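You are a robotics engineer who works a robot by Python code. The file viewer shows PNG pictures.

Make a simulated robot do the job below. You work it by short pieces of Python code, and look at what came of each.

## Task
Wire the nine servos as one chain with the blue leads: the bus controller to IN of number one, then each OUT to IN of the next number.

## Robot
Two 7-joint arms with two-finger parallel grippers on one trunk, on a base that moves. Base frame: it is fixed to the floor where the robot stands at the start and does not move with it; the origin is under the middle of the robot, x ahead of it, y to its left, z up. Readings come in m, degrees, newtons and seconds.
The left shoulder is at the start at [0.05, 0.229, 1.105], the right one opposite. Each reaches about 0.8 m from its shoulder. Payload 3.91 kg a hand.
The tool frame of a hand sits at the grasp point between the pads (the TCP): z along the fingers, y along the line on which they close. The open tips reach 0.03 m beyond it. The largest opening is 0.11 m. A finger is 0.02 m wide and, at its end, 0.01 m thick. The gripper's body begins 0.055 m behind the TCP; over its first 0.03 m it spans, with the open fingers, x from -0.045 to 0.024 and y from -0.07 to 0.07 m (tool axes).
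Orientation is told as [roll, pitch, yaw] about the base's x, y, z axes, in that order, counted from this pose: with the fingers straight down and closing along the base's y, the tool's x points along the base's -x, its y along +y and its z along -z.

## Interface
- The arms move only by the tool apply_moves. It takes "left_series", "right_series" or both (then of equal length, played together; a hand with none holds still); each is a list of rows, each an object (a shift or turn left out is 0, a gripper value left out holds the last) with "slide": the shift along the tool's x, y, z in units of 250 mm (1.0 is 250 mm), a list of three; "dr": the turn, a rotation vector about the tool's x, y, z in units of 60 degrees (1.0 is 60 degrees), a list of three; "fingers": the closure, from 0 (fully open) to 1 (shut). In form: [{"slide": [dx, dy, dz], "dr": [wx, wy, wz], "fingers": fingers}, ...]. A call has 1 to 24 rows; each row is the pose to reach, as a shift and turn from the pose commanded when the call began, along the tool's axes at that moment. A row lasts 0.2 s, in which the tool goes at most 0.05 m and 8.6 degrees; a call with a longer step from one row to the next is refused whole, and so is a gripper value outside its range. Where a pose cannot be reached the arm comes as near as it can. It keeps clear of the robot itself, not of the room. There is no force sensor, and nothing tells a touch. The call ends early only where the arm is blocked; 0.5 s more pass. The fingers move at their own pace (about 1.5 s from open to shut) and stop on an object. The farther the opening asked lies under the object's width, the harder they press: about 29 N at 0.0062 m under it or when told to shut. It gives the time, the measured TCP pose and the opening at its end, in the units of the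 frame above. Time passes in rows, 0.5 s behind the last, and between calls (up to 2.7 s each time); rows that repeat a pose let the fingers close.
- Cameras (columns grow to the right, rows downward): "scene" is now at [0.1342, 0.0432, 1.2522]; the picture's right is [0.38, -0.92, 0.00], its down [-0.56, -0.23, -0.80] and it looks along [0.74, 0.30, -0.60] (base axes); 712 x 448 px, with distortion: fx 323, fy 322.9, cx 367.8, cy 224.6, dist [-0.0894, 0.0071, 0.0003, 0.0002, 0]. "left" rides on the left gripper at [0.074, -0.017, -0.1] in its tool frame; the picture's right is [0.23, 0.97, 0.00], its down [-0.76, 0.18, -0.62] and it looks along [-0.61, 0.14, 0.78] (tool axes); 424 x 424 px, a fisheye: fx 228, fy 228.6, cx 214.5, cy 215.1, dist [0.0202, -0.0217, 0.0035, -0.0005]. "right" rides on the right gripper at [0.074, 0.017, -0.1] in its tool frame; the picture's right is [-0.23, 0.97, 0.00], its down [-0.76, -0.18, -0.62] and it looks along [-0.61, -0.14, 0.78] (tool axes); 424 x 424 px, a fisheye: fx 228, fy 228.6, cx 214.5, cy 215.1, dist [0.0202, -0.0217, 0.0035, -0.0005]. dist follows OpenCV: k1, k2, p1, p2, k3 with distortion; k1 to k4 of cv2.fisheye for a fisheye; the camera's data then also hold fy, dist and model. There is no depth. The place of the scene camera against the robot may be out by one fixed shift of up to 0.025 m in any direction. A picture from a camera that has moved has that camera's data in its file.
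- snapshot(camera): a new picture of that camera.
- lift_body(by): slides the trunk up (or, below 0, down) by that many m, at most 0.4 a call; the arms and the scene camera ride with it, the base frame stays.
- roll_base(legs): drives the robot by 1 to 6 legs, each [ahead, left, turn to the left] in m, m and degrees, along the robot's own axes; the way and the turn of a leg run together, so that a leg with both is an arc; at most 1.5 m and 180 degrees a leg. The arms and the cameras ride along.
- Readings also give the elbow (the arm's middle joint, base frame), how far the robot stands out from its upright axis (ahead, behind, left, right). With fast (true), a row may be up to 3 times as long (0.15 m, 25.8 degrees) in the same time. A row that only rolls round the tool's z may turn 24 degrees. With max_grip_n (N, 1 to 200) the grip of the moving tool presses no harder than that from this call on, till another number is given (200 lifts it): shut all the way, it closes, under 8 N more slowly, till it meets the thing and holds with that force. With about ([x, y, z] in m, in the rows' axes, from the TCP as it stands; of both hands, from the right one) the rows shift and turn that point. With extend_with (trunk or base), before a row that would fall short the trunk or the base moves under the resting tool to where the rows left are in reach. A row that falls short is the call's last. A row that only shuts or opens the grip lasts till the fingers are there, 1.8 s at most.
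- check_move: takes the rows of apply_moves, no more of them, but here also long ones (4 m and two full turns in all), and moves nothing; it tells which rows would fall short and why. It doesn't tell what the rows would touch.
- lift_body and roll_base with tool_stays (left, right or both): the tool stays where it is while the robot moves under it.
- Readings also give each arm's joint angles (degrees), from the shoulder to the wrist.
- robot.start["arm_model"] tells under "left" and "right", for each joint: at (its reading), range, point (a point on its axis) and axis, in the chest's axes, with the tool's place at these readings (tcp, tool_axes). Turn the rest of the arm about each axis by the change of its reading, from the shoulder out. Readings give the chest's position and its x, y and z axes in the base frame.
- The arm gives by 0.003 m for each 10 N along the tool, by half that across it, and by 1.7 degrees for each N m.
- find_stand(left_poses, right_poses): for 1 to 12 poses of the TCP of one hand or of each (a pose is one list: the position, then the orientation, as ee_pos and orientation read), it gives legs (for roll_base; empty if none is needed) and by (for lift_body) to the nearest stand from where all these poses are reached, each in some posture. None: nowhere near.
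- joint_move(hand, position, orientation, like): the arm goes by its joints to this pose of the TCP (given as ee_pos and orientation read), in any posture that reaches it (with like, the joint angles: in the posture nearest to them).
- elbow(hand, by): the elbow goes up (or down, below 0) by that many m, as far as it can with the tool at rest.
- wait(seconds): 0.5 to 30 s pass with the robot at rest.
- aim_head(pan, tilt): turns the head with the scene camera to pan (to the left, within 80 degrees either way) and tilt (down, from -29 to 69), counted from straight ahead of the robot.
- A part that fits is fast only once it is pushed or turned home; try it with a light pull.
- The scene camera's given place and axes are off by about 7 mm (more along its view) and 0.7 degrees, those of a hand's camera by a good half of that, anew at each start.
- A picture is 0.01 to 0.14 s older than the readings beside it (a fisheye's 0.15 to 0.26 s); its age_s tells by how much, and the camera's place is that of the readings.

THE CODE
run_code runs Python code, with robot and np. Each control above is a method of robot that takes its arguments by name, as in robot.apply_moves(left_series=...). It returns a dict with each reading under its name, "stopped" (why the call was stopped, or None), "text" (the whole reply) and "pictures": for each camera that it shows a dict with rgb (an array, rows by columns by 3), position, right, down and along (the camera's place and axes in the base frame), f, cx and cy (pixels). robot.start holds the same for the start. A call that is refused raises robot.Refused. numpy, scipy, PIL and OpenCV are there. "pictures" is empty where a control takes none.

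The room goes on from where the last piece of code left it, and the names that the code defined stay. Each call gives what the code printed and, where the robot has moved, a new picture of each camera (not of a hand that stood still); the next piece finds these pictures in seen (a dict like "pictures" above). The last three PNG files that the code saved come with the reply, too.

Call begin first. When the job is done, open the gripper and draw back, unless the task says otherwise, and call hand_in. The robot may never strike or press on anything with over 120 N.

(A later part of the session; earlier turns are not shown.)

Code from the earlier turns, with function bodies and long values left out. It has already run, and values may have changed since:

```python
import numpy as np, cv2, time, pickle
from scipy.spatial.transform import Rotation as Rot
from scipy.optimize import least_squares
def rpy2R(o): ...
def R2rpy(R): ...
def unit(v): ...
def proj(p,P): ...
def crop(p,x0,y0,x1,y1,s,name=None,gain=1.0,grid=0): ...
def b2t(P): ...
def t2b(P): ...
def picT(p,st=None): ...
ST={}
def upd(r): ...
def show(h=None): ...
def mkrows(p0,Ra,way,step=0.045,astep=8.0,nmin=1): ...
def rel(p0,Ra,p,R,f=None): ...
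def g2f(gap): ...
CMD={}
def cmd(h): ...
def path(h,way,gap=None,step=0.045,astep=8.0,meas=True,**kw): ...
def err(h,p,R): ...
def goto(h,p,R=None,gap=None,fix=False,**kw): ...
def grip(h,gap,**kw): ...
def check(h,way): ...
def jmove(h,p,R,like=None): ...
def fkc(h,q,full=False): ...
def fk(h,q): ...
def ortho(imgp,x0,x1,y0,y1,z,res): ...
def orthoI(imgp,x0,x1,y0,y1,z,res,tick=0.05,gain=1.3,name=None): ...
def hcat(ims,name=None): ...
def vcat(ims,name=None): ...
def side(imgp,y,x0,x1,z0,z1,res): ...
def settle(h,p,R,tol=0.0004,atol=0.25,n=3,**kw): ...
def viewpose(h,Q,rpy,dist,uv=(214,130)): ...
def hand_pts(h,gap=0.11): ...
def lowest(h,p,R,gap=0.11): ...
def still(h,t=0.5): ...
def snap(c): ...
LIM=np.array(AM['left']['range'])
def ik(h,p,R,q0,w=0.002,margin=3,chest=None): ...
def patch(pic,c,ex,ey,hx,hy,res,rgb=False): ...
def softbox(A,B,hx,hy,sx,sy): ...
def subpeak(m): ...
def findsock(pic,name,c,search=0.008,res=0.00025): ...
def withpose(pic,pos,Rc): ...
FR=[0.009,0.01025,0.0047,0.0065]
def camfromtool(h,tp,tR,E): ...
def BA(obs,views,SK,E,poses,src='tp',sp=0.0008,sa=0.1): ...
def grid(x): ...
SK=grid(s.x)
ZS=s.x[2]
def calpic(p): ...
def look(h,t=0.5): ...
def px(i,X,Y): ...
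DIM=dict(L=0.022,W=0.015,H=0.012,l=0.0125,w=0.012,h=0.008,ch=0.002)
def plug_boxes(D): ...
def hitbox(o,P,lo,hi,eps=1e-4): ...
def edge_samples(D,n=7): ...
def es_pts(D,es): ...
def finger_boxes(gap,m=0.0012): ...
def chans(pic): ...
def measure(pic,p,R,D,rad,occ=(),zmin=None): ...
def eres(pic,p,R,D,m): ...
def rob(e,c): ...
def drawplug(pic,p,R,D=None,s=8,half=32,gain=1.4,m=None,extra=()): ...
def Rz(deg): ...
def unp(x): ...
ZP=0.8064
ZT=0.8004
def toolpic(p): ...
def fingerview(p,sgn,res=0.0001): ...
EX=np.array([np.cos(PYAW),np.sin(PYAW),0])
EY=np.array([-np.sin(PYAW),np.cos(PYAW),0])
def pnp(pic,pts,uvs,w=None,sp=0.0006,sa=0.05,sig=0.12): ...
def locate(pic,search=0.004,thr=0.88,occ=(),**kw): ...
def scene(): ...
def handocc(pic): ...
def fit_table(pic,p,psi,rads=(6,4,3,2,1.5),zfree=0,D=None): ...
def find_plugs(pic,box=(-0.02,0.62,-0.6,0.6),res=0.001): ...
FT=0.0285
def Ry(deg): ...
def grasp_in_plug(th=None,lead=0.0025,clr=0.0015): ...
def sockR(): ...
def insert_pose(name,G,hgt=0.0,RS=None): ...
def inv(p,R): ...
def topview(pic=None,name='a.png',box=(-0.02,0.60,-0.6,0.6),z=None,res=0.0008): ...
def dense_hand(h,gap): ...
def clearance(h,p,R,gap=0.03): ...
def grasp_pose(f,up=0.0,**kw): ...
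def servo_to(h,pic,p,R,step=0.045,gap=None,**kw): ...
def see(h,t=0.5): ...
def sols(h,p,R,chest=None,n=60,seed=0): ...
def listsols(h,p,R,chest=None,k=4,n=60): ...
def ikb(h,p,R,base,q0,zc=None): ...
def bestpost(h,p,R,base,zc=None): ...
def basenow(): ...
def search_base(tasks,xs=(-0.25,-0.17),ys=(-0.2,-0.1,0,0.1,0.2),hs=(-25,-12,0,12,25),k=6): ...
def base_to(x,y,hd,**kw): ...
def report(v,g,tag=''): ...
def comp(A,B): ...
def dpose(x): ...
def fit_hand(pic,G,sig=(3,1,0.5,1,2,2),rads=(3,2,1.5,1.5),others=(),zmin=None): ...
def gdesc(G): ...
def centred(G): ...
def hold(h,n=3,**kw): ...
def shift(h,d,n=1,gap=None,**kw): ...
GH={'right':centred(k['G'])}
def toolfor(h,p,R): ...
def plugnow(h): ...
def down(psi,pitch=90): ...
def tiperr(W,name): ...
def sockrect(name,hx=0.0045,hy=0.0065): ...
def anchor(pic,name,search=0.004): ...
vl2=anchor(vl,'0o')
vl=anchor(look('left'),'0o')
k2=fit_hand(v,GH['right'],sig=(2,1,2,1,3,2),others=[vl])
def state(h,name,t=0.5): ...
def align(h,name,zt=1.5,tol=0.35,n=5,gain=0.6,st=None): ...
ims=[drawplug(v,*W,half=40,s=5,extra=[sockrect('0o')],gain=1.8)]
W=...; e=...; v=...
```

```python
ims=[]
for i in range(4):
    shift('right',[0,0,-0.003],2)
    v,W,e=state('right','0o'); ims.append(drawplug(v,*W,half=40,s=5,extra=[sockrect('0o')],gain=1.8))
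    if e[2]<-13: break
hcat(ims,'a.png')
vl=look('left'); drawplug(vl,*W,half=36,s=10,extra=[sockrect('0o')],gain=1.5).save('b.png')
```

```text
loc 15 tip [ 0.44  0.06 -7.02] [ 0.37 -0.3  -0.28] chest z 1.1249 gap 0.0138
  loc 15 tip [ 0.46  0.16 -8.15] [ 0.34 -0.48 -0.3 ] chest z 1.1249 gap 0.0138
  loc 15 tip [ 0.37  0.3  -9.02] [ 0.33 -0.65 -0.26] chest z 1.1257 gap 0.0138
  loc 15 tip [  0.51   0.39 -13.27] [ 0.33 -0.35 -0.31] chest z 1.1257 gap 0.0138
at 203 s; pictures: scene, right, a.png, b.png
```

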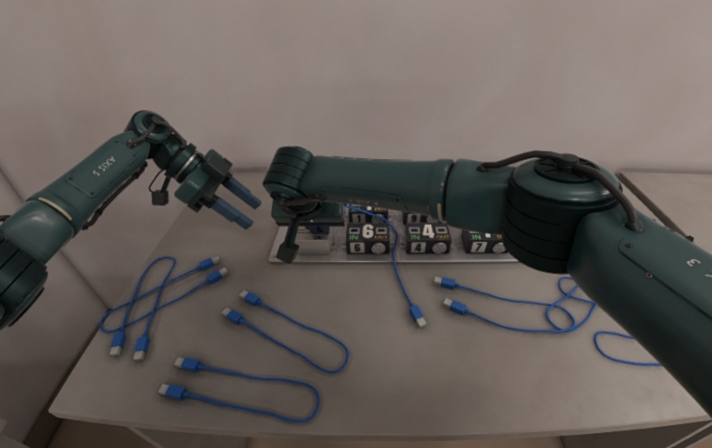

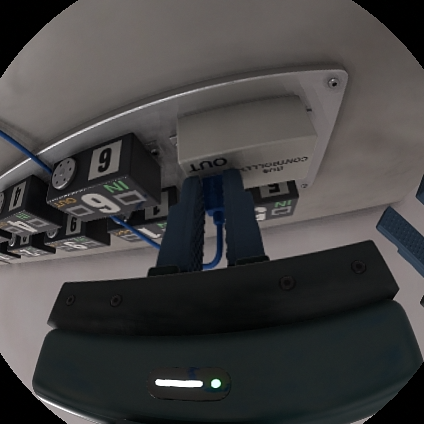

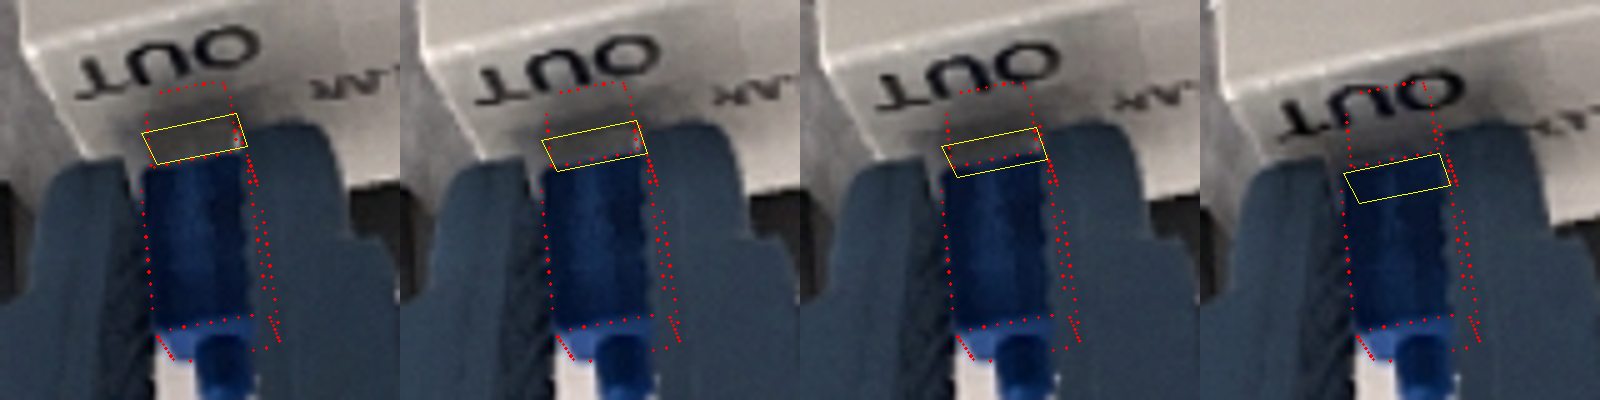

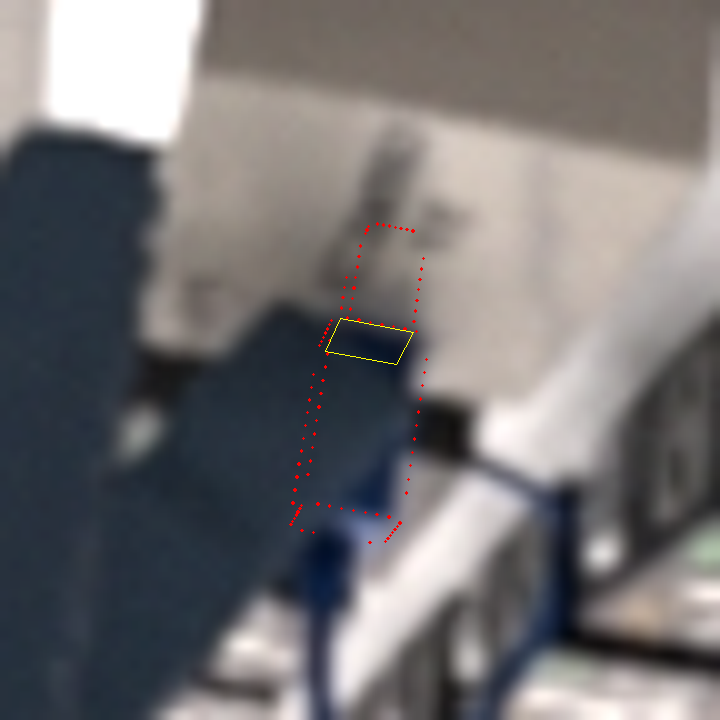

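```python
shift('right',[0,0,-0.002],2); v,W,e=state('right','0o')
k=fit_hand(v,GH['right'],sig=(2,.3,0.3,.5,2,1),zmin=ZS+0.001); print(gdesc(k['G']),k['good'],tiperr(k['W'],'0o'))
ims=[drawplug(v,*W,half=40,s=5,extra=[sockrect('0o')],gain=2.2)]
for d in (0.004,0.003,0.002):
    shift('right',[0,0,d],2); v,W,e=state('right','0o'); ims.append(drawplug(v,*W,half=40,s=5,extra=[sockrect('0o')],gain=2.2))
hcat(ims,'a.png')
```

```text
loc 14 tip [  0.41   0.39 -13.27] [ 0.42 -0.72 -0.16] chest z 1.1257 gap 0.0138
[-0.51 -0.24 -0.34 -0.3  -0.93 -0.38] 0.42105263157894735 (array([  0.4 ,   0.39, -13.2 ]), array([ 0.34, -0.69, -0.16]))
  loc 15 tip [  0.44   0.38 -13.33] [ 0.46 -0.37 -0.17] chest z 1.1266 gap 0.0138
  loc 15 tip [  0.33   0.41 -13.25] [ 0.37  0.16 -0.25] chest z 1.1266 gap 0.0138
  loc 15 tip [  0.35   0.37 -13.29] [ 0.48  0.42 -0.11] chest z 1.1266 gap 0.0138
at 207 s; pictures: scene, a.png
```

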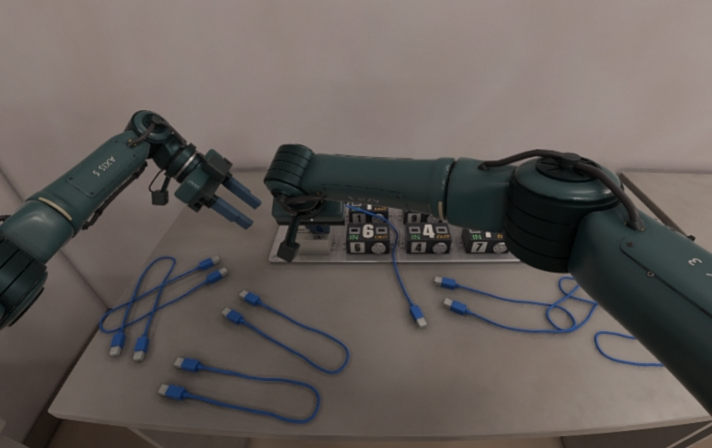

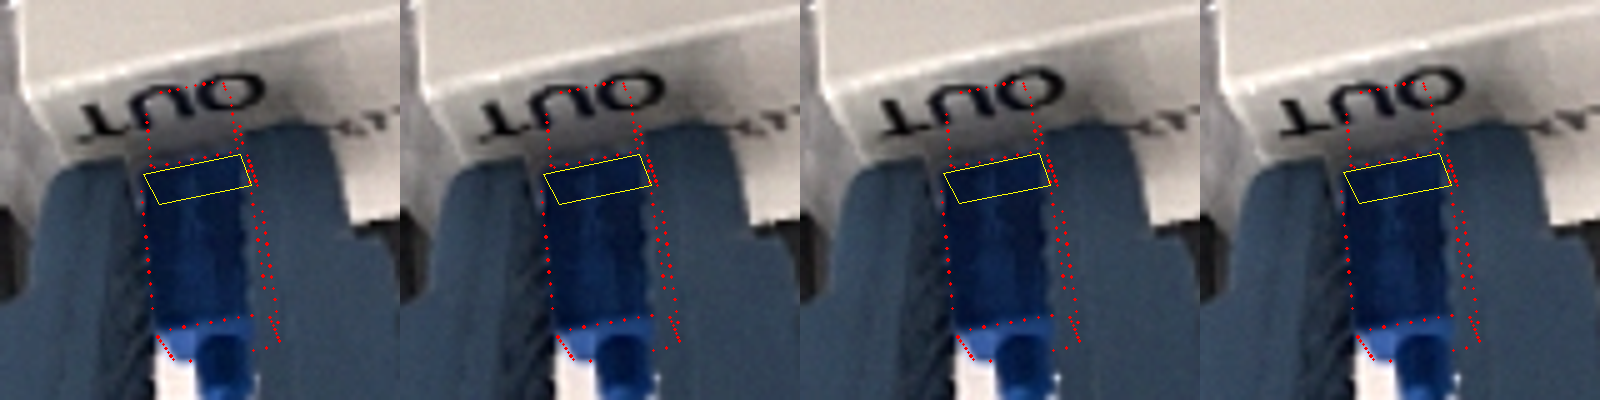

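```python
shift('right',[0,0,-0.002],1)
grip('right',0.032)
shift('right',-EX*0.03+[0,0,0.012],3)
v=see('right'); I1=crop(v,130,110,300,280,4,gain=1.8)
shift('right',-EX*0.06+[0,0,0.05],3)
vl=look('left'); hcat([I1,crop(vl,110,110,280,280,4,gain=1.4)],'a.png')
goto('right',[0.14,-0.15,1.05],[0,-15,0])
s=scene(); crop(s,230,130,530,370,4,'b.png',gain=1.4)
for f in find_plugs(s): print(f['p'],round(f['psi'],1),round(f['good'],2))
```

```text
[0.4054 0.2426 0.8064] 124.6 0.3
[0.2983 0.4313 0.8064] 306.6 0.94
[ 0.2896 -0.3385  0.8064] 309.5 0.85
[0.2661 0.404  0.8064] 312.5 0.89
[ 0.2507 -0.3575  0.8064] 305.6 0.88
[ 0.2407 -0.0066  0.8064] 70.8 0.85
[0.2132 0.3358 0.8064] 60.5 0.78
[ 0.1903 -0.0145  0.8064] 60.2 0.84
[0.1663 0.0432 0.8064] 194.7 0.52
[ 0.1681 -0.4269  0.8064] 246.7 0.77
[0.176  0.3556 0.8064] 60.1 0.78
[ 0.1291 -0.4113  0.8064] 246.9 0.76
[0.1087 0.5259 0.8064] 196.0 0.68
[0.1036 0.4811 0.8064] 193.3 0.64
[0.0874 0.4    0.8064] 80.9 0.91
[0.0458 0.4065 0.8064] 81.3 0.82
at 214 s; pictures: scene, right, a.png, b.png
```

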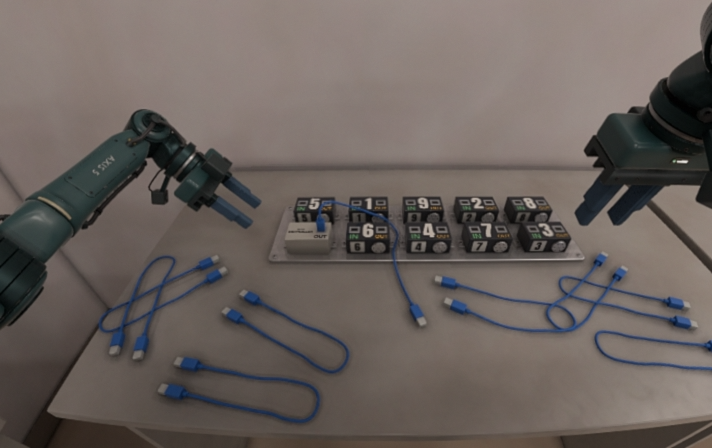

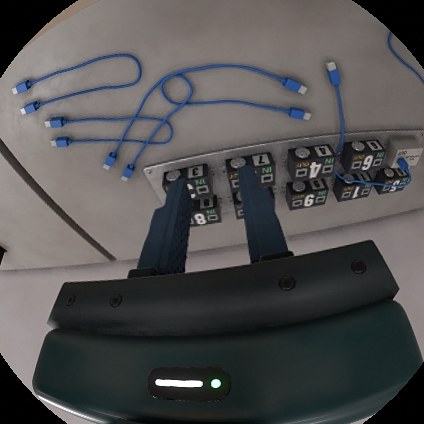

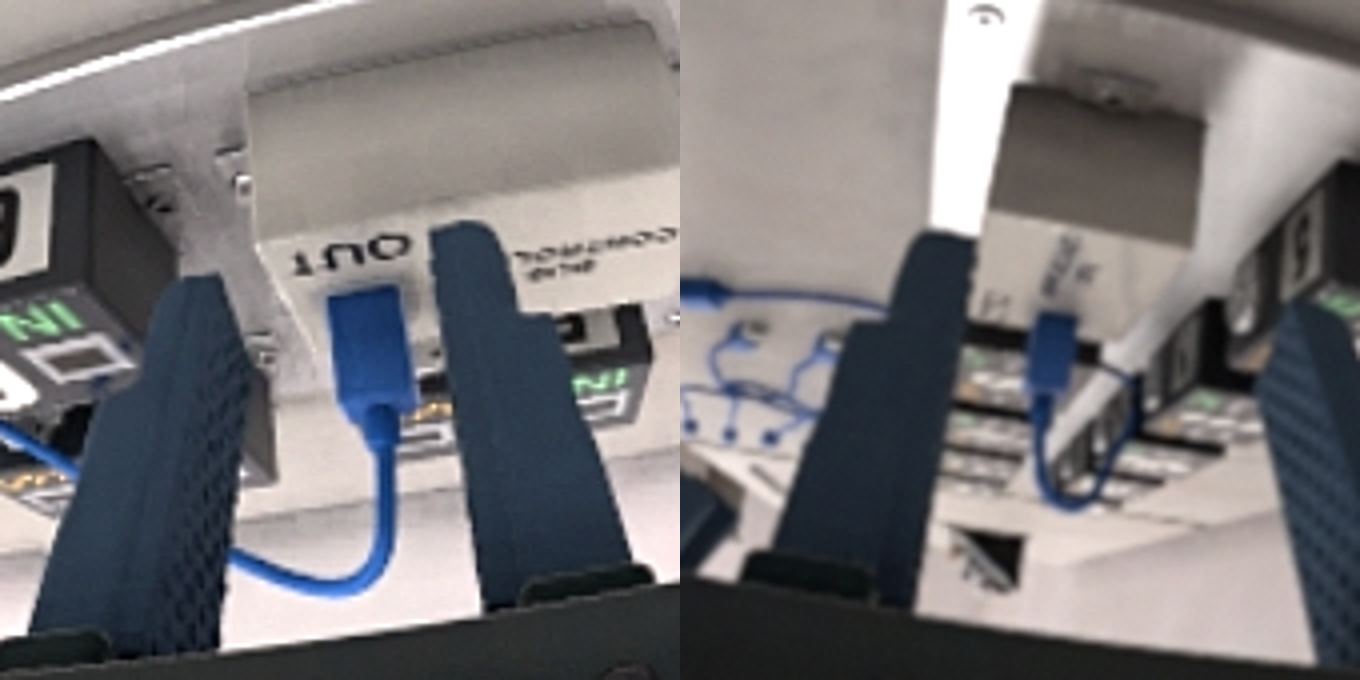

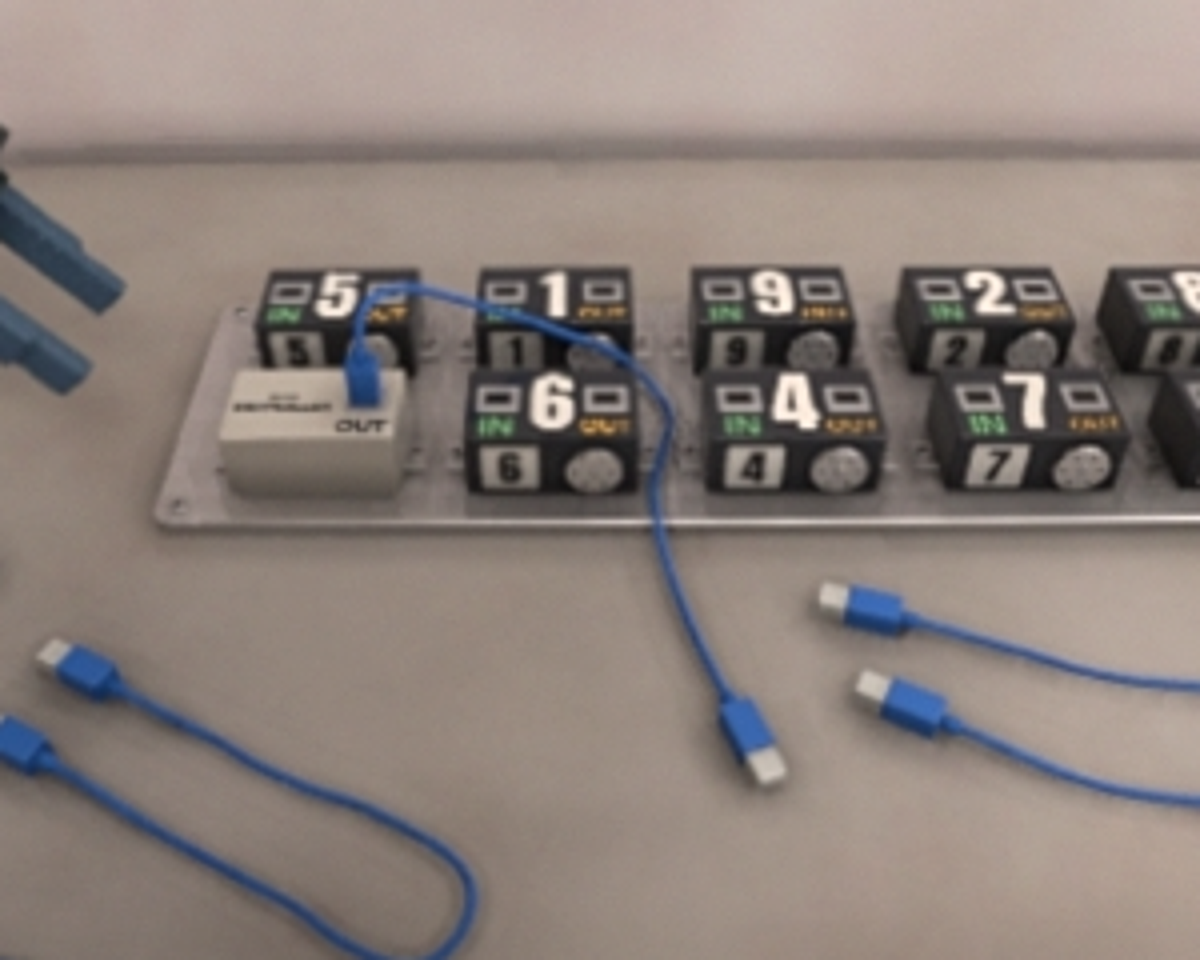

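```python
lib15=r'''
def fit_free(pics,p,R,sig=(5,5,1.5,20,10,15),rads=(4,3,2,1.5,1.5)):
    sg=np.r_[np.array(sig[:3])*1e-3,np.radians(sig[3:])*0.02]; x=np.zeros(6); W=lambda y:comp((p,R),dpose(y))
    for rad in rads:
        ms=[measure(q,*W(x),DIM,rad,handocc(q)) for q in pics]
        s=least_squares(lambda y:np.concatenate([rob(eres(q,*W(y),DIM,m[0]),rad/4)/0.6 for q,m in zip(pics,ms)]+[y/sg]),x,x_scale=1e-3); x=s.x
    pp,RR=W(x); e=eres(pics[-1],pp,RR,DIM,ms[-1][0]); ypr=Rot.from_matrix(RR).as_euler('ZYX',degrees=True)
    return dict(p=pp,R=RR,psi=ypr[0],ypr=np.round(ypr,1),m=ms[-1][0],good=np.sum(np.abs(e)<.5)/max(ms[-1][1],1))
def top_pose(p,psi,flip=True,up=0.0,clr=0.002):
    c=np.asarray(p,float)-Rz(psi)[:,0]*0.0115
    return np.array([c[0],c[1],ZT+clr+FT+up]),rpy2R([0,0,psi+(180 if flip else 0)])
def elbow_to(h,z):
    d=z-ST[h]['elbow'][2]
    if abs(d)>0.02: upd(robot.elbow(hand=h,by=float(d)))
def go(h,way,gap=None,**kw):
    """checked path from the measured pose; the last leg is measured anew"""
    way=[(np.asarray(p,float),rpy2R(R) if np.ndim(R)==1 else R) for p,R in way]
    for i,w in enumerate(way):
        t=check(h,[w])
        if 'every row' not in t: print('NOT REACHED',i,t); return False
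        r=path(h,[w],gap,**kw)
        e,a=err(h,*w)
        if r.get('stopped') or np.linalg.norm(e)>0.008 or np.linalg.norm(a)>2.5: print('  off at',i,e,a,[l for l in r['text'].split('\n') if 'reach' in l or 'block' in l]); return False
    return True
'''
open('lib15.py','w').write(lib15); exec(lib15)
go('left',[([0.30,0.45,1.02],[0,-25,270]),([0.22,0.45,1.08],[0,0,200])]); show('left')
f=dict(p=np.array([0.1663,0.0432,ZP]),psi=195.)
if go('right',[top_pose(f['p'],f['psi'],up=0.13),top_pose(f['p'],f['psi'],up=0.05)],gap=0.04):
    show('right'); v=see('right'); g=fit_table(v,f['p'],f['psi']); print(g['p'],g['psi'],g['good'])
    g2=fit_free([s,v],g['p'],g['R']); print(g2['p'],g2['ypr'],g2['good'])
    hcat([drawplug(v,g['p'],g['R']),drawplug(v,g2['p'],g2['R']),drawplug(s,g2['p'],g2['R'])],'a.png')
```

```text
left p [0.222  0.4524 1.08  ] rpy [   0.1    0.3 -160.3] gap 0.0498 q [102.7  54.1 -82.4  85.6 -83.8 108.1  52.7] elb [-0.03  0.59  1.17]
right p [0.1793 0.0463 0.8799] rpy [ 0.4  0.1 15.2] gap 0.0402 q [  80.7   27.1  -89.2   97.5  -98.4   87.5 -124.7] elb [ 0.06 -0.23  1.08]
[0.1636 0.0437 0.8064] 197.88825452380203 0.8241758241758241
[0.1644 0.0436 0.8079] [-160.6   13.1   10. ] 0.890625
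at 220 s; pictures: scene, right, left, a.png
```

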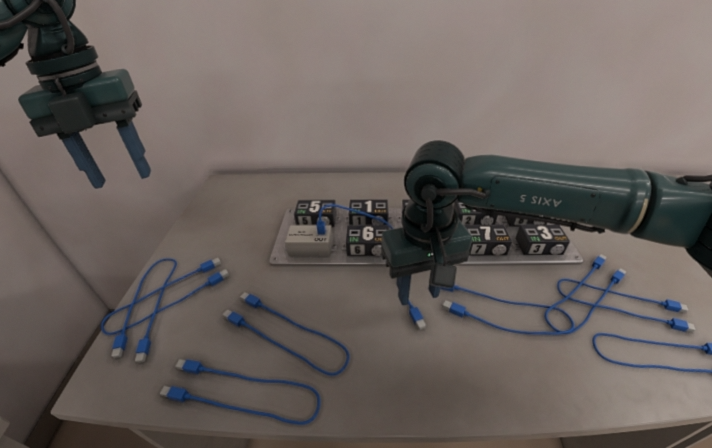

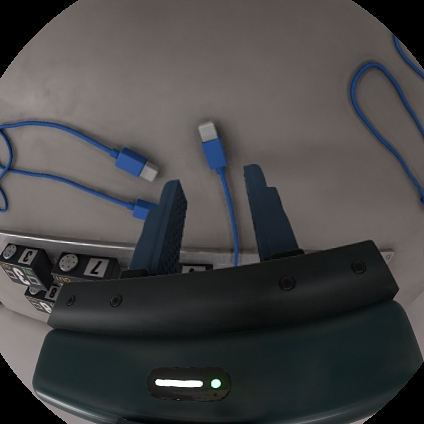

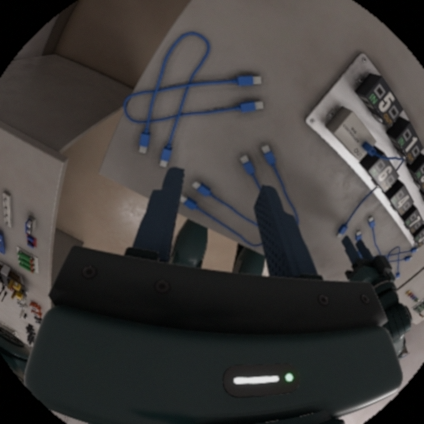

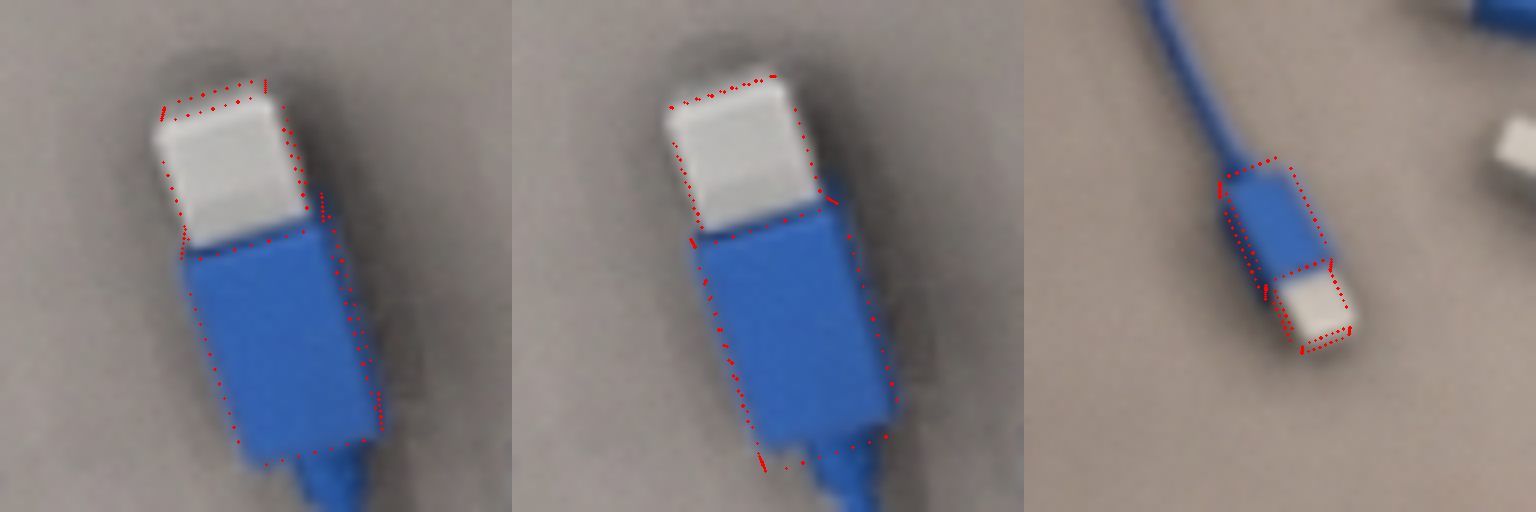

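```python
h='right'
servo_to(h,v,*top_pose(g['p'],g['psi'],up=0.012),gap=0.032)
v=see(h); g=fit_table(v,g['p'],g['psi']); print(g['p'],g['psi'],g['good'])
servo_to(h,v,*top_pose(g['p'],g['psi']),step=0.006)
v=see(h); g=fit_table(v,g['p'],g['psi']); print(g['p'],g['psi'],g['good'],v['Tp'])
I1=drawplug(v,g['p'],g['R'],half=40)
grip(h,0.019); grip(h,0); print(ST[h]['gap'])
v=see(h); I2=drawplug(v,g['p'],g['R'],half=40)
tp=np.array([0.180,0.135,ZP])
ok=go(h,[top_pose(g['p'],g['psi'],up=0.012),top_pose([0.16,0.085,ZP],150,up=0.012),top_pose(tp,100,up=0.010)],step=0.02)
v=see(h); print(v['Tp'])
if ok:
    servo_to(h,v,*top_pose(tp,100),step=0.005)
    grip(h,0.032); shift(h,[0,0,0.05],3)
    v=see(h); g=fit_table(v,tp,100); print(g['p'],g['psi'],g['good'])
    hcat([I1,I2,drawplug(v,g['p'],g['R'],half=40)],'a.png')
```

```text
[0.1635 0.0434 0.8064] 198.53016770279746 0.7802197802197802
[0.1633 0.043  0.8064] 198.24785961665643 0.7444444444444445 [0.1753 0.0467 0.831 ]
0.014
[0.1809 0.1218 0.8405]
[0.1789 0.1347 0.8064] 104.88334782033813 0.18681318681318682
at 232 s; pictures: scene, right, a.png
```

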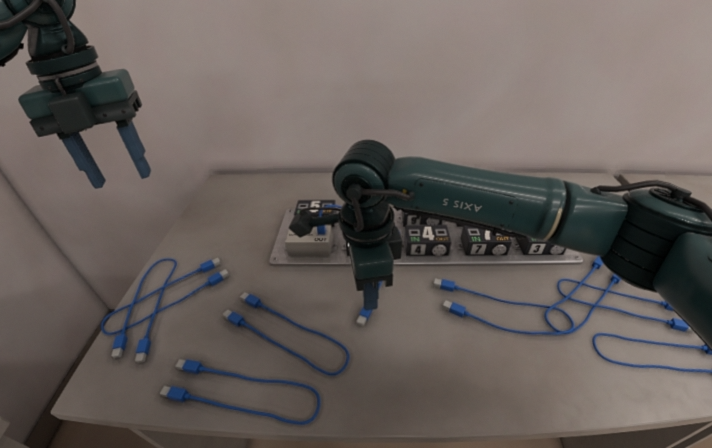

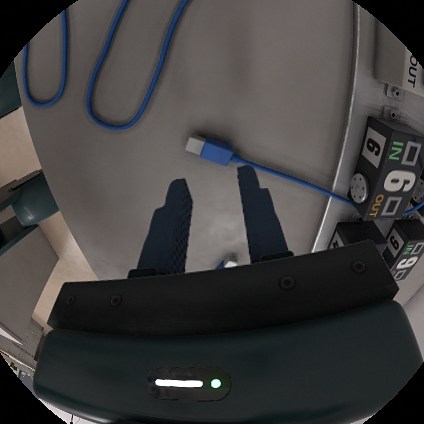

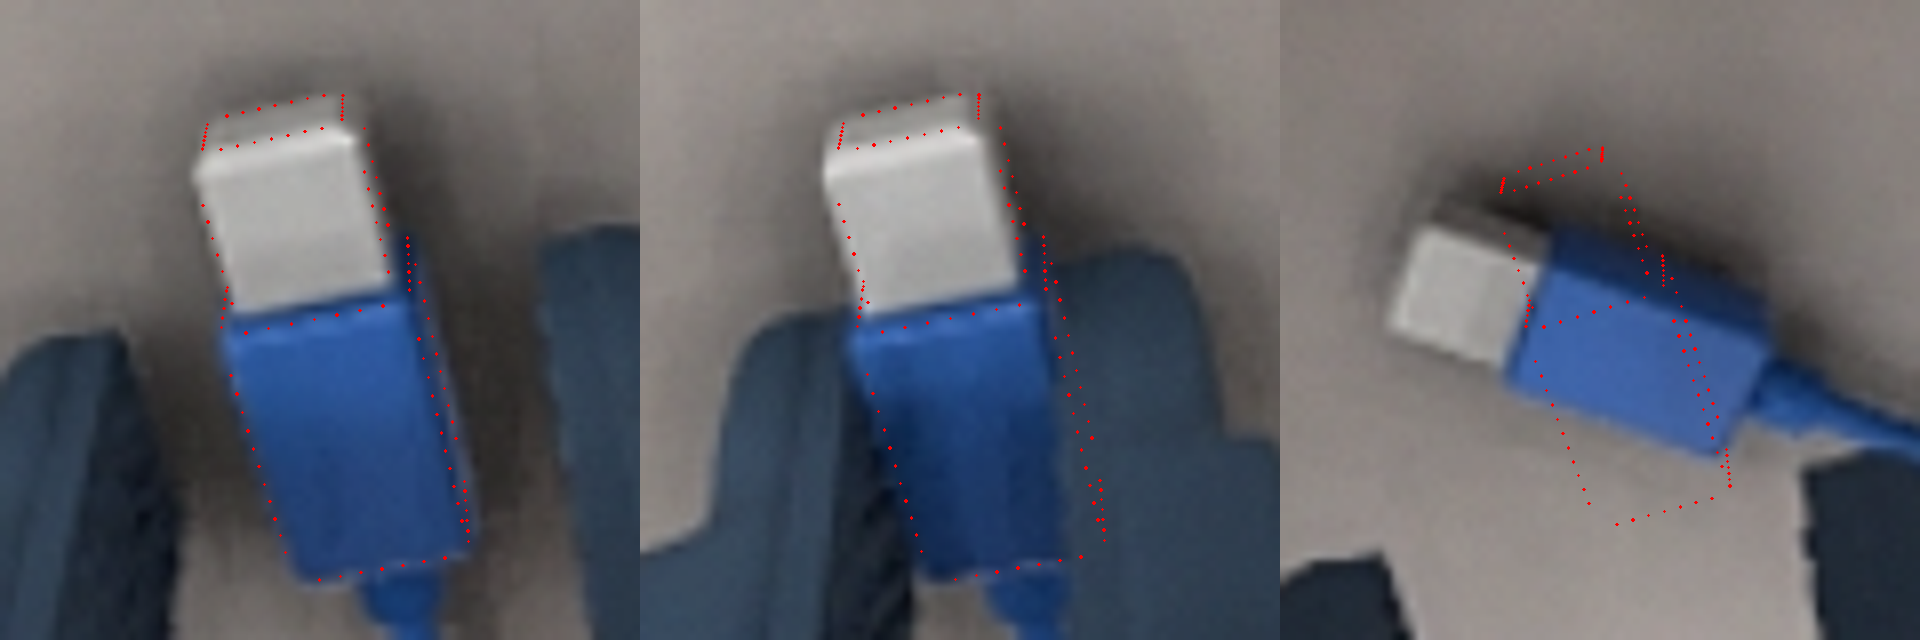

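```python
go('right',[([0.18,0.10,0.98],[0,0,-80]),([0.16,-0.15,1.02],[0,0,-60])]); show('right')
lib16=r'''
def tip_in_plug(a=0.0128,clr=0.0013):
    return np.array([a,0,-0.006+clr+FT]),rpy2R([0,0,180])
def air_in_plug(): return grasp_in_plug(th=25,lead=0.0028,clr=-0.0052)
def bestflip(h,p,R,base,zc=None):
    best=(-99,None,None)
    for q0 in ([70,35,-80,100,70,-80,60],[85,30,-95,95,80,-90,0],[60,60,-60,110,100,-70,-60]):
        q,e,el=ikb(h,p,R,base,q0,zc)
        if e>1e-4 or q[5]>0: continue
        m=min(np.minimum(q-LIM[:,0],LIM[:,1]-q).min(),-q[5]*1.2-5,(el[2]-0.92)*400,(q[3]-25))
        if m>best[0]: best=(m,q,el)
    return best
def fmt(b): return (round(b[0]),None if b[1] is None else np.round(b[1]).astype(int).tolist())
'''
open('lib16.py','w').write(lib16); exec(lib16)
base=(-0.20,0,0)
for y in (-0.15,-0.05,0.05):
  for psi,pit in ((100,25),(120,25),(140,25),(120,40),(140,40)):
    Wp=(np.array([0.18,y,0.89]),down(psi,pit))
    print(y,psi,pit,fmt(bestflip('left',*comp(Wp,tip_in_plug()),base)),fmt(bestpost('right',*comp(Wp,air_in_plug()),base)))
s=scene(); PLs=find_plugs(s,box=(0.05,0.3,0.0,0.25))
for f in PLs: print(f['p'],round(f['psi'],1),round(f['good'],2))
```

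```text
right p [ 0.1574 -0.1496  1.0174] rpy [ -0.3   0.1 -59.9] gap 0.0316 q [ 83.7  57.4 -67.8 108.4 -87.6 107.3 -69.3] elb [-0.04 -0.36  1.12]
-0.15 100 25 (31, [78, 8, -88, 100, 73, -68, 13]) (31, [51, 62, -56, 113, -73, 72, -59])
-0.15 120 25 (28, [79, 5, -90, 104, 63, -72, 41]) (36, [69, 56, -76, 102, -63, 79, -79])
-0.15 140 25 (23, [80, 0, -91, 104, 57, -80, 66]) (23, [74, 47, -80, 93, -61, 92, -95])
-0.15 120 40 (31, [71, 12, -89, 113, 44, -64, 46]) (33, [74, 54, -78, 110, -76, 82, -66])
-0.15 140 40 (28, [72, 5, -93, 113, 34, -79, 71]) (26, [78, 48, -82, 104, -73, 89, -85])
-0.05 100 25 (30, [77, 26, -87, 114, 75, -68, 8]) (30, [57, 47, -64, 114, -84, 69, -43])
-0.05 120 25 (25, [78, 24, -89, 119, 64, -71, 37]) (39, [68, 42, -75, 102, -70, 76, -66])
-0.05 140 25 (23, [79, 19, -91, 121, 57, -80, 63]) (27, [72, 33, -78, 91, -65, 88, -84])
-0.05 120 40 (17, [70, 32, -89, 127, 47, -60, 40]) (34, [74, 38, -77, 108, -82, 81, -53])
-0.05 140 40 (15, [71, 25, -93, 129, 34, -76, 68]) (28, [77, 32, -80, 100, -77, 87, -74])
0.05 100 25 (21, [72, 46, -81, 123, 79, -69, -4]) (35, [64, 31, -73, 109, -91, 64, -30])
0.05 120 25 (15, [77, 45, -88, 129, 68, -68, 26]) (42, [68, 26, -75, 96, -77, 73, -56])
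0.05 140 25 (11, [78, 41, -90, 133, 58, -75, 54]) (30, [72, 17, -78, 82, -69, 85, -78])
0.05 120 40 (10, [69, 54, -87, 134, 55, -51, 26]) (35, [74, 21, -78, 99, -87, 80, -45])
0.05 140 40 (4, [69, 48, -90, 140, 35, -67, 59]) (29, [77, 16, -81, 90, -80, 86, -67])
[0.175  0.1324 0.8064] 160.2 0.64
at 235 s; pictures: scene, right
```

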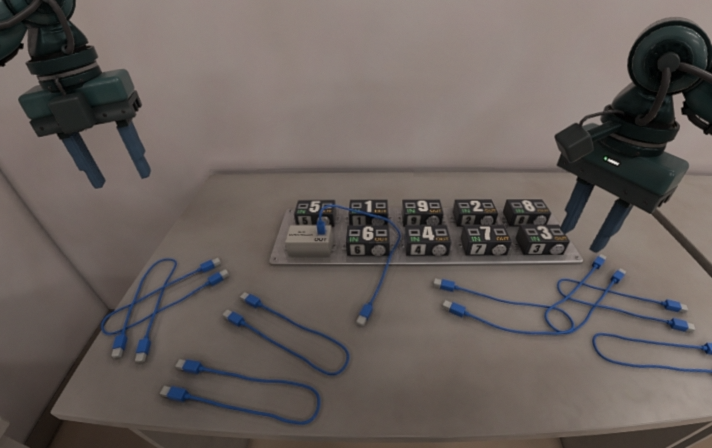

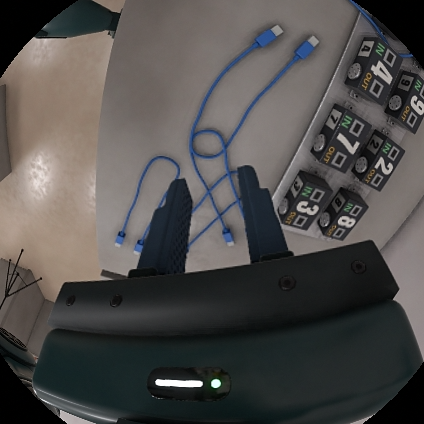

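```python
pL=np.array([0.22,0.35,1.12]); RL=rpy2R([0,0,-20])
b=bestflip('left',pL,RL,basenow()); print(fmt(b))
try:
    jmove('left',pL,RL,like=b[1])
except robot.Refused as ex: print('refused',ex)
show('left')
base_to(-0.20,0.15,0); show()
```

```text
(4, [105, 41, -80, 86, 101, -111, 27])
left p [0.2198 0.3506 1.1204] rpy [  0.2   0.1 -20. ] gap 0.0498 q [ 107.4   41.7  -83.1   85.6  102.1 -109.3   26.7] elb [0.01 0.54 1.21]
base [-0.2003  0.147   0.0114] 1.1314
left p [0.2889 0.3774 1.1195] rpy [  0.1   0.  -19.9] gap 0.0498 q [ 107.5   41.7  -83.1   85.6  102.1 -109.2   26.8] elb [0.08 0.57 1.2 ]
right p [ 0.2274 -0.1217  1.0168] rpy [ -0.3   0.  -60. ] gap 0.0316 q [ 83.7  57.3 -67.9 108.5 -87.7 107.4 -69.1] elb [ 0.04 -0.33  1.12]
at 242 s; pictures: scene, right, left
```

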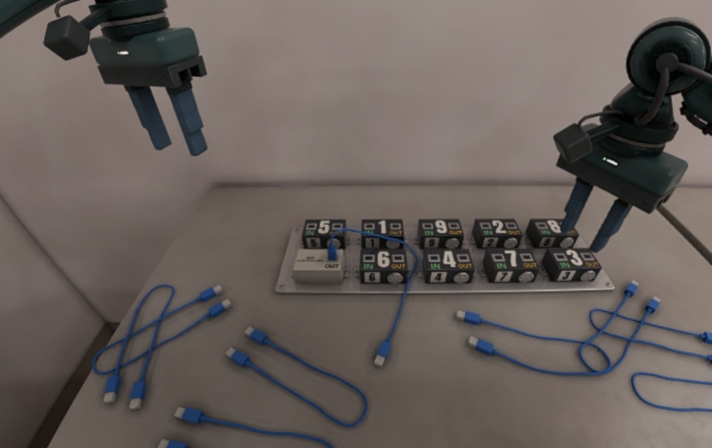

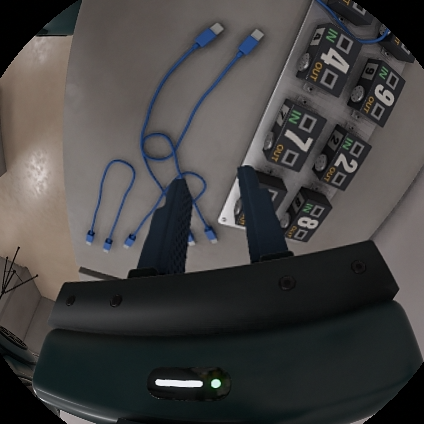

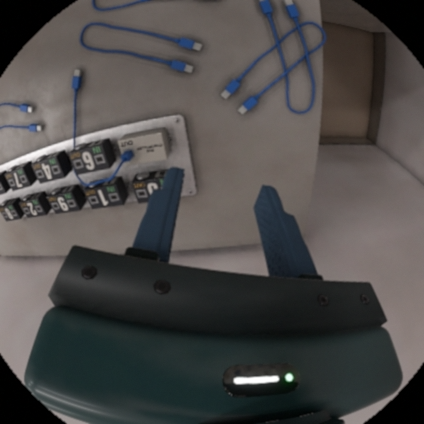

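```python
lib17=r'''
def servo_to(h,pic,p,R,step=0.045,gap=None,dead=0.45,**kw):
    p0,Ra=pic['Tp'],pic['TR']
    if np.degrees(Rot.from_matrix(R@Ra.T).magnitude())<dead: R=Ra
    rows=[rel(p0,Ra,a,b,None if gap is None else g2f(gap)) for a,b in mkrows(p0,Ra,[(p,R)],step,nmin=2)]
    r=upd(robot.apply_moves(**{h+'_series':rows},**kw)); CMD[h]=(np.array(p),R)
    return r
def fit_best(v,p,psi,wide=False):
    c=[]
    for dp,da in [((0,0),0)]+([((a,b),d) for a in(-.003,0,.003) for b in(-.003,0,.003) for d in(-8,8)] if wide else [((0,0),-4),((0,0),4),((.001,0),0),((-.001,0),0),((0,.001),0),((0,-.001),0)]):
        g=fit_table(v,[p[0]+dp[0],p[1]+dp[1],ZP],psi+da,rads=(4,3,2,1.5,1.5))
        if g: c.append(g)
    return max(c,key=lambda g:g['good']) if c else None
def offs(v,W,Gt):
    cur=comp(inv(*W),(v['Tp'],v['TR'])); return np.round(np.r_[(cur[0]-Gt[0])*1e3,np.degrees(Rot.from_matrix(cur[1]@Gt[1].T).as_rotvec())],1)
def up(T,z): return T[0]+[0,0,z],T[1]
def approach(h,f,Gt,gap=0.032,hover=0.05,via=(),zs=0.97,mingood=0.55):
    T=comp((np.array([f['p'][0],f['p'][1],ZP]),Rz(f['psi'])),Gt)
    if not go(h,list(via)+[(np.r_[T[0][:2],zs],T[1]),up(T,hover)],gap=gap): return None
    v=see(h); g=fit_best(v,f['p'],f['psi'],True); print('hover',v['loc'],g['p'],round(g['psi'],1),round(g['good'],2))
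    if g['good']<mingood: drawplug(v,g['p'],g['R'],half=50).save('a.png'); return None
    for z in (0.014,0.0):
        T=comp((g['p'],g['R']),Gt); t=check(h,[up(T,z)])
        if 'every' not in t: print(t); return None
        servo_to(h,v,*up(T,z),step=0.02 if z else 0.006)
        v=see(h); g=fit_best(v,g['p'],g['psi']); print(' at',z,v['loc'],g['p'],round(g['psi'],1),round(g['good'],2),offs(v,(g['p'],g['R']),Gt))
        if g['good']<mingood: drawplug(v,g['p'],g['R'],half=50).save('a.png'); return None
    o=offs(v,(g['p'],g['R']),Gt)
    if np.abs(o[:3]).max()>0.9:
        servo_to(h,v,*comp((g['p'],g['R']),Gt),step=0.004,dead=1.0)
        v=see(h); g=fit_best(v,g['p'],g['psi']); print(' again',round(g['good'],2),offs(v,(g['p'],g['R']),Gt))
    return v,g
def square(G):
    """centre the plug between the pads and make its width lie along the tool's y"""
    p,R=G; y=np.array([0,np.sign(R[1,1]),0.]); x=unit(R[:,0]-y*(R[:,0]@y)); return np.array([p[0],0,p[2]]),np.c_[x,y,np.cross(x,y)]
def desc(G,Gt):
    d=comp(Gt,G); return np.round(np.r_[d[0]*1e3,np.degrees(Rot.from_matrix(d[1]).as_rotvec())],2)
def close_on(h,v,g,Gt,w=0.019):
    Gp=square(comp(inv(v['Tp'],v['TR']),(g['p'],g['R'])))
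    grip(h,w); grip(h,0); v=see(h); k=fit_hand(v,Gp,sig=(1.5,.5,0.6,.7,2,1)); GH[h]=k['G']
    print('closed gap',ST[h]['gap'],'in hand',desc(k['G'],Gt),round(k['good'],2)); return v,k
'''
open('lib17.py','w').write(lib17); exec(lib17)
go('right',[([0.18,-0.18,1.02],[0,0,-60])])
r=approach('left',PLs[0],tip_in_plug()); show('left')
if r:
    v,g=r; I1=drawplug(v,g['p'],g['R'],half=40)
    v,k=close_on('left',v,g,tip_in_plug(),0.016); hcat([I1,drawplug(v,*k['W'],half=40,m=k['m'])],'a.png')
```

```text
hover 0 [0.1731 0.133  0.8064] 156.6 0.64
 at 0.014 0 [0.172  0.1334 0.8064] 156.0 0.77 [-1.   1.8 13.3 -0.  -0.2  0.7]
 at 0.0 0 [0.1725 0.1332 0.8064] 155.5 0.72 [ 0.2 -0.   0.3 -0.2  0.3  0.7]
left p [0.1608 0.1394 0.8308] rpy [  0.3  -0.3 -23.8] gap 0.0323 q [  83.5   13.3 -104.2  103.9   79.4  -76.5   68.9] elb [0.15 0.43 1.1 ]
closed gap 0.0107 in hand [ 0.16 -0.13 -0.4  -0.02 -0.49 -0.26] 0.66
at 251 s; pictures: scene, right, left, a.png
```

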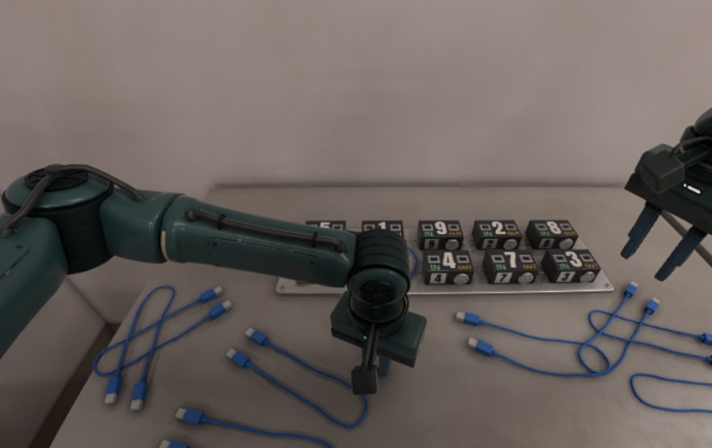

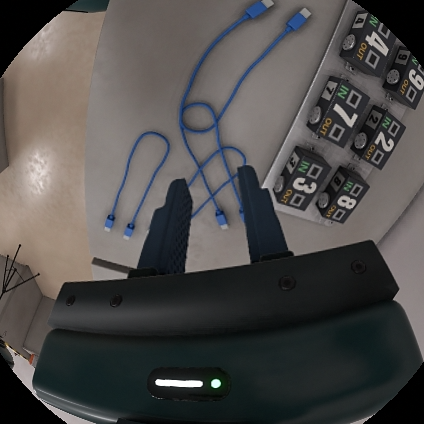

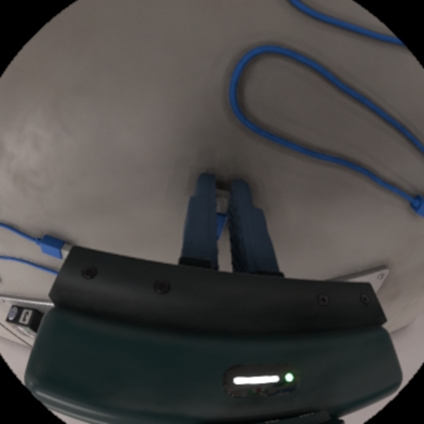

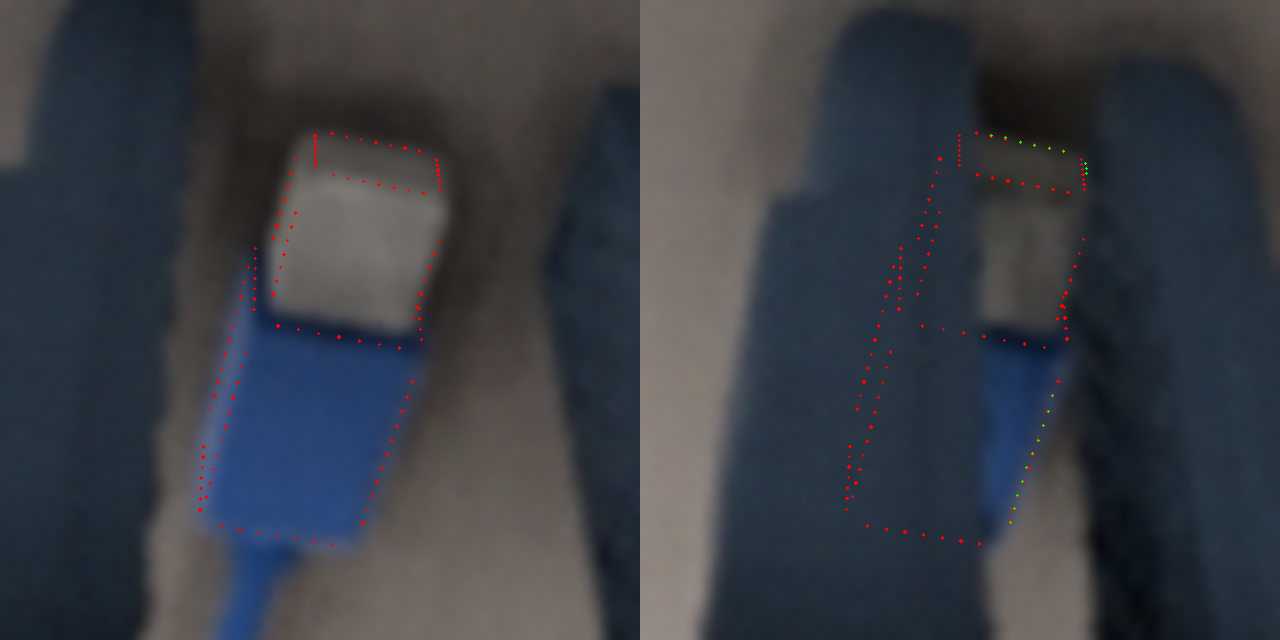

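```python
H=(np.array([0.18,0.10,0.89]),down(118,25))
go('left',[toolfor('left',g['p']+[0,0,0.04],g['R']),toolfor('left',*H)],step=0.03); show('left')
vl=see('left'); Wl=comp((vl['Tp'],vl['TR']),GH['left']); print(Wl[0])
GA=air_in_plug()
def back(W,d,Gt=None): 
    Gt=Gt or GA; return comp(W,(Gt[0]+np.array([-0.5,0,1.0])*d,Gt[1]))
print(back(Wl,0.05)[0],R2rpy(back(Wl,0.05)[1]))
ok=go('right',[up(back(Wl,0.10),0.0),back(Wl,0.045)],gap=0.034); show('right')
v=see('right'); s=scene(); vl=see('left'); Wl=comp((vl['Tp'],vl['TR']),GH['left'])
def fit_hold(pics,W,holder,sig=(2,2,1.5,2,5,2),rads=(4,3,2,1.5,1.5)):
    sg=np.r_[np.array(sig[:3])*1e-3,np.radians(sig[3:])*0.02]; x=np.zeros(6); Wf=lambda y:comp(W,dpose(y))
    for rad in rads:
        ms=[measure(q,*Wf(x),DIM,rad,handocc(q)+[o for hp in holder if hp is not q for o in handocc(hp)]) for q in pics]
        s=least_squares(lambda y:np.concatenate([rob(eres(q,*Wf(y),DIM,m[0]),rad/4)/0.6 for q,m in zip(pics,ms)]+[y/sg]),x,x_scale=1e-3); x=s.x
    e=eres(pics[0],*Wf(x),DIM,ms[0][0])
    return dict(W=Wf(x),d=np.round(np.r_[x[:3]*1e3,np.degrees(x[3:]/0.02)],2),m=ms[0][0],ms=[m[0] for m in ms],good=np.sum(np.abs(e)<.5)/max(ms[0][1],1))
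k=fit_hold([v],Wl,[vl]); print(k['d'],k['good'],offs(v,k['W'],GA))
hcat([drawplug(v,*k['W'],m=k['m'],half=40),drawplug(s,*k['W'],half=40),drawplug(vl,*k['W'],half=40)],'a.png')
```

```text
left p [0.1712 0.121  0.9076] rpy [  0.2 -25.6 -61.6] gap 0.0107 q [ 89.5  24.7 -99.9 119.6  68.4 -60.8  39.2] elb [0.14 0.49 1.12]
[0.1812 0.1011 0.8895]
[0.1939 0.0772 0.9682] [  0.2353  39.9901 -61.4201]
right p [0.1949 0.0783 0.9628] rpy [  0.3  40.1 -61.4] gap 0.034 q [ 69.6  41.4 -69.2 103.8 -68.7  79.3 -60.2] elb [ 0.08 -0.27  1.06]
[ 0.41 -0.11 -0.22 -0.12  0.75  0.32] 1.0 [-22.9  -2.2  44.7   0.1  -0.9  -0.5]
at 257 s; pictures: scene, right, left, a.png
```

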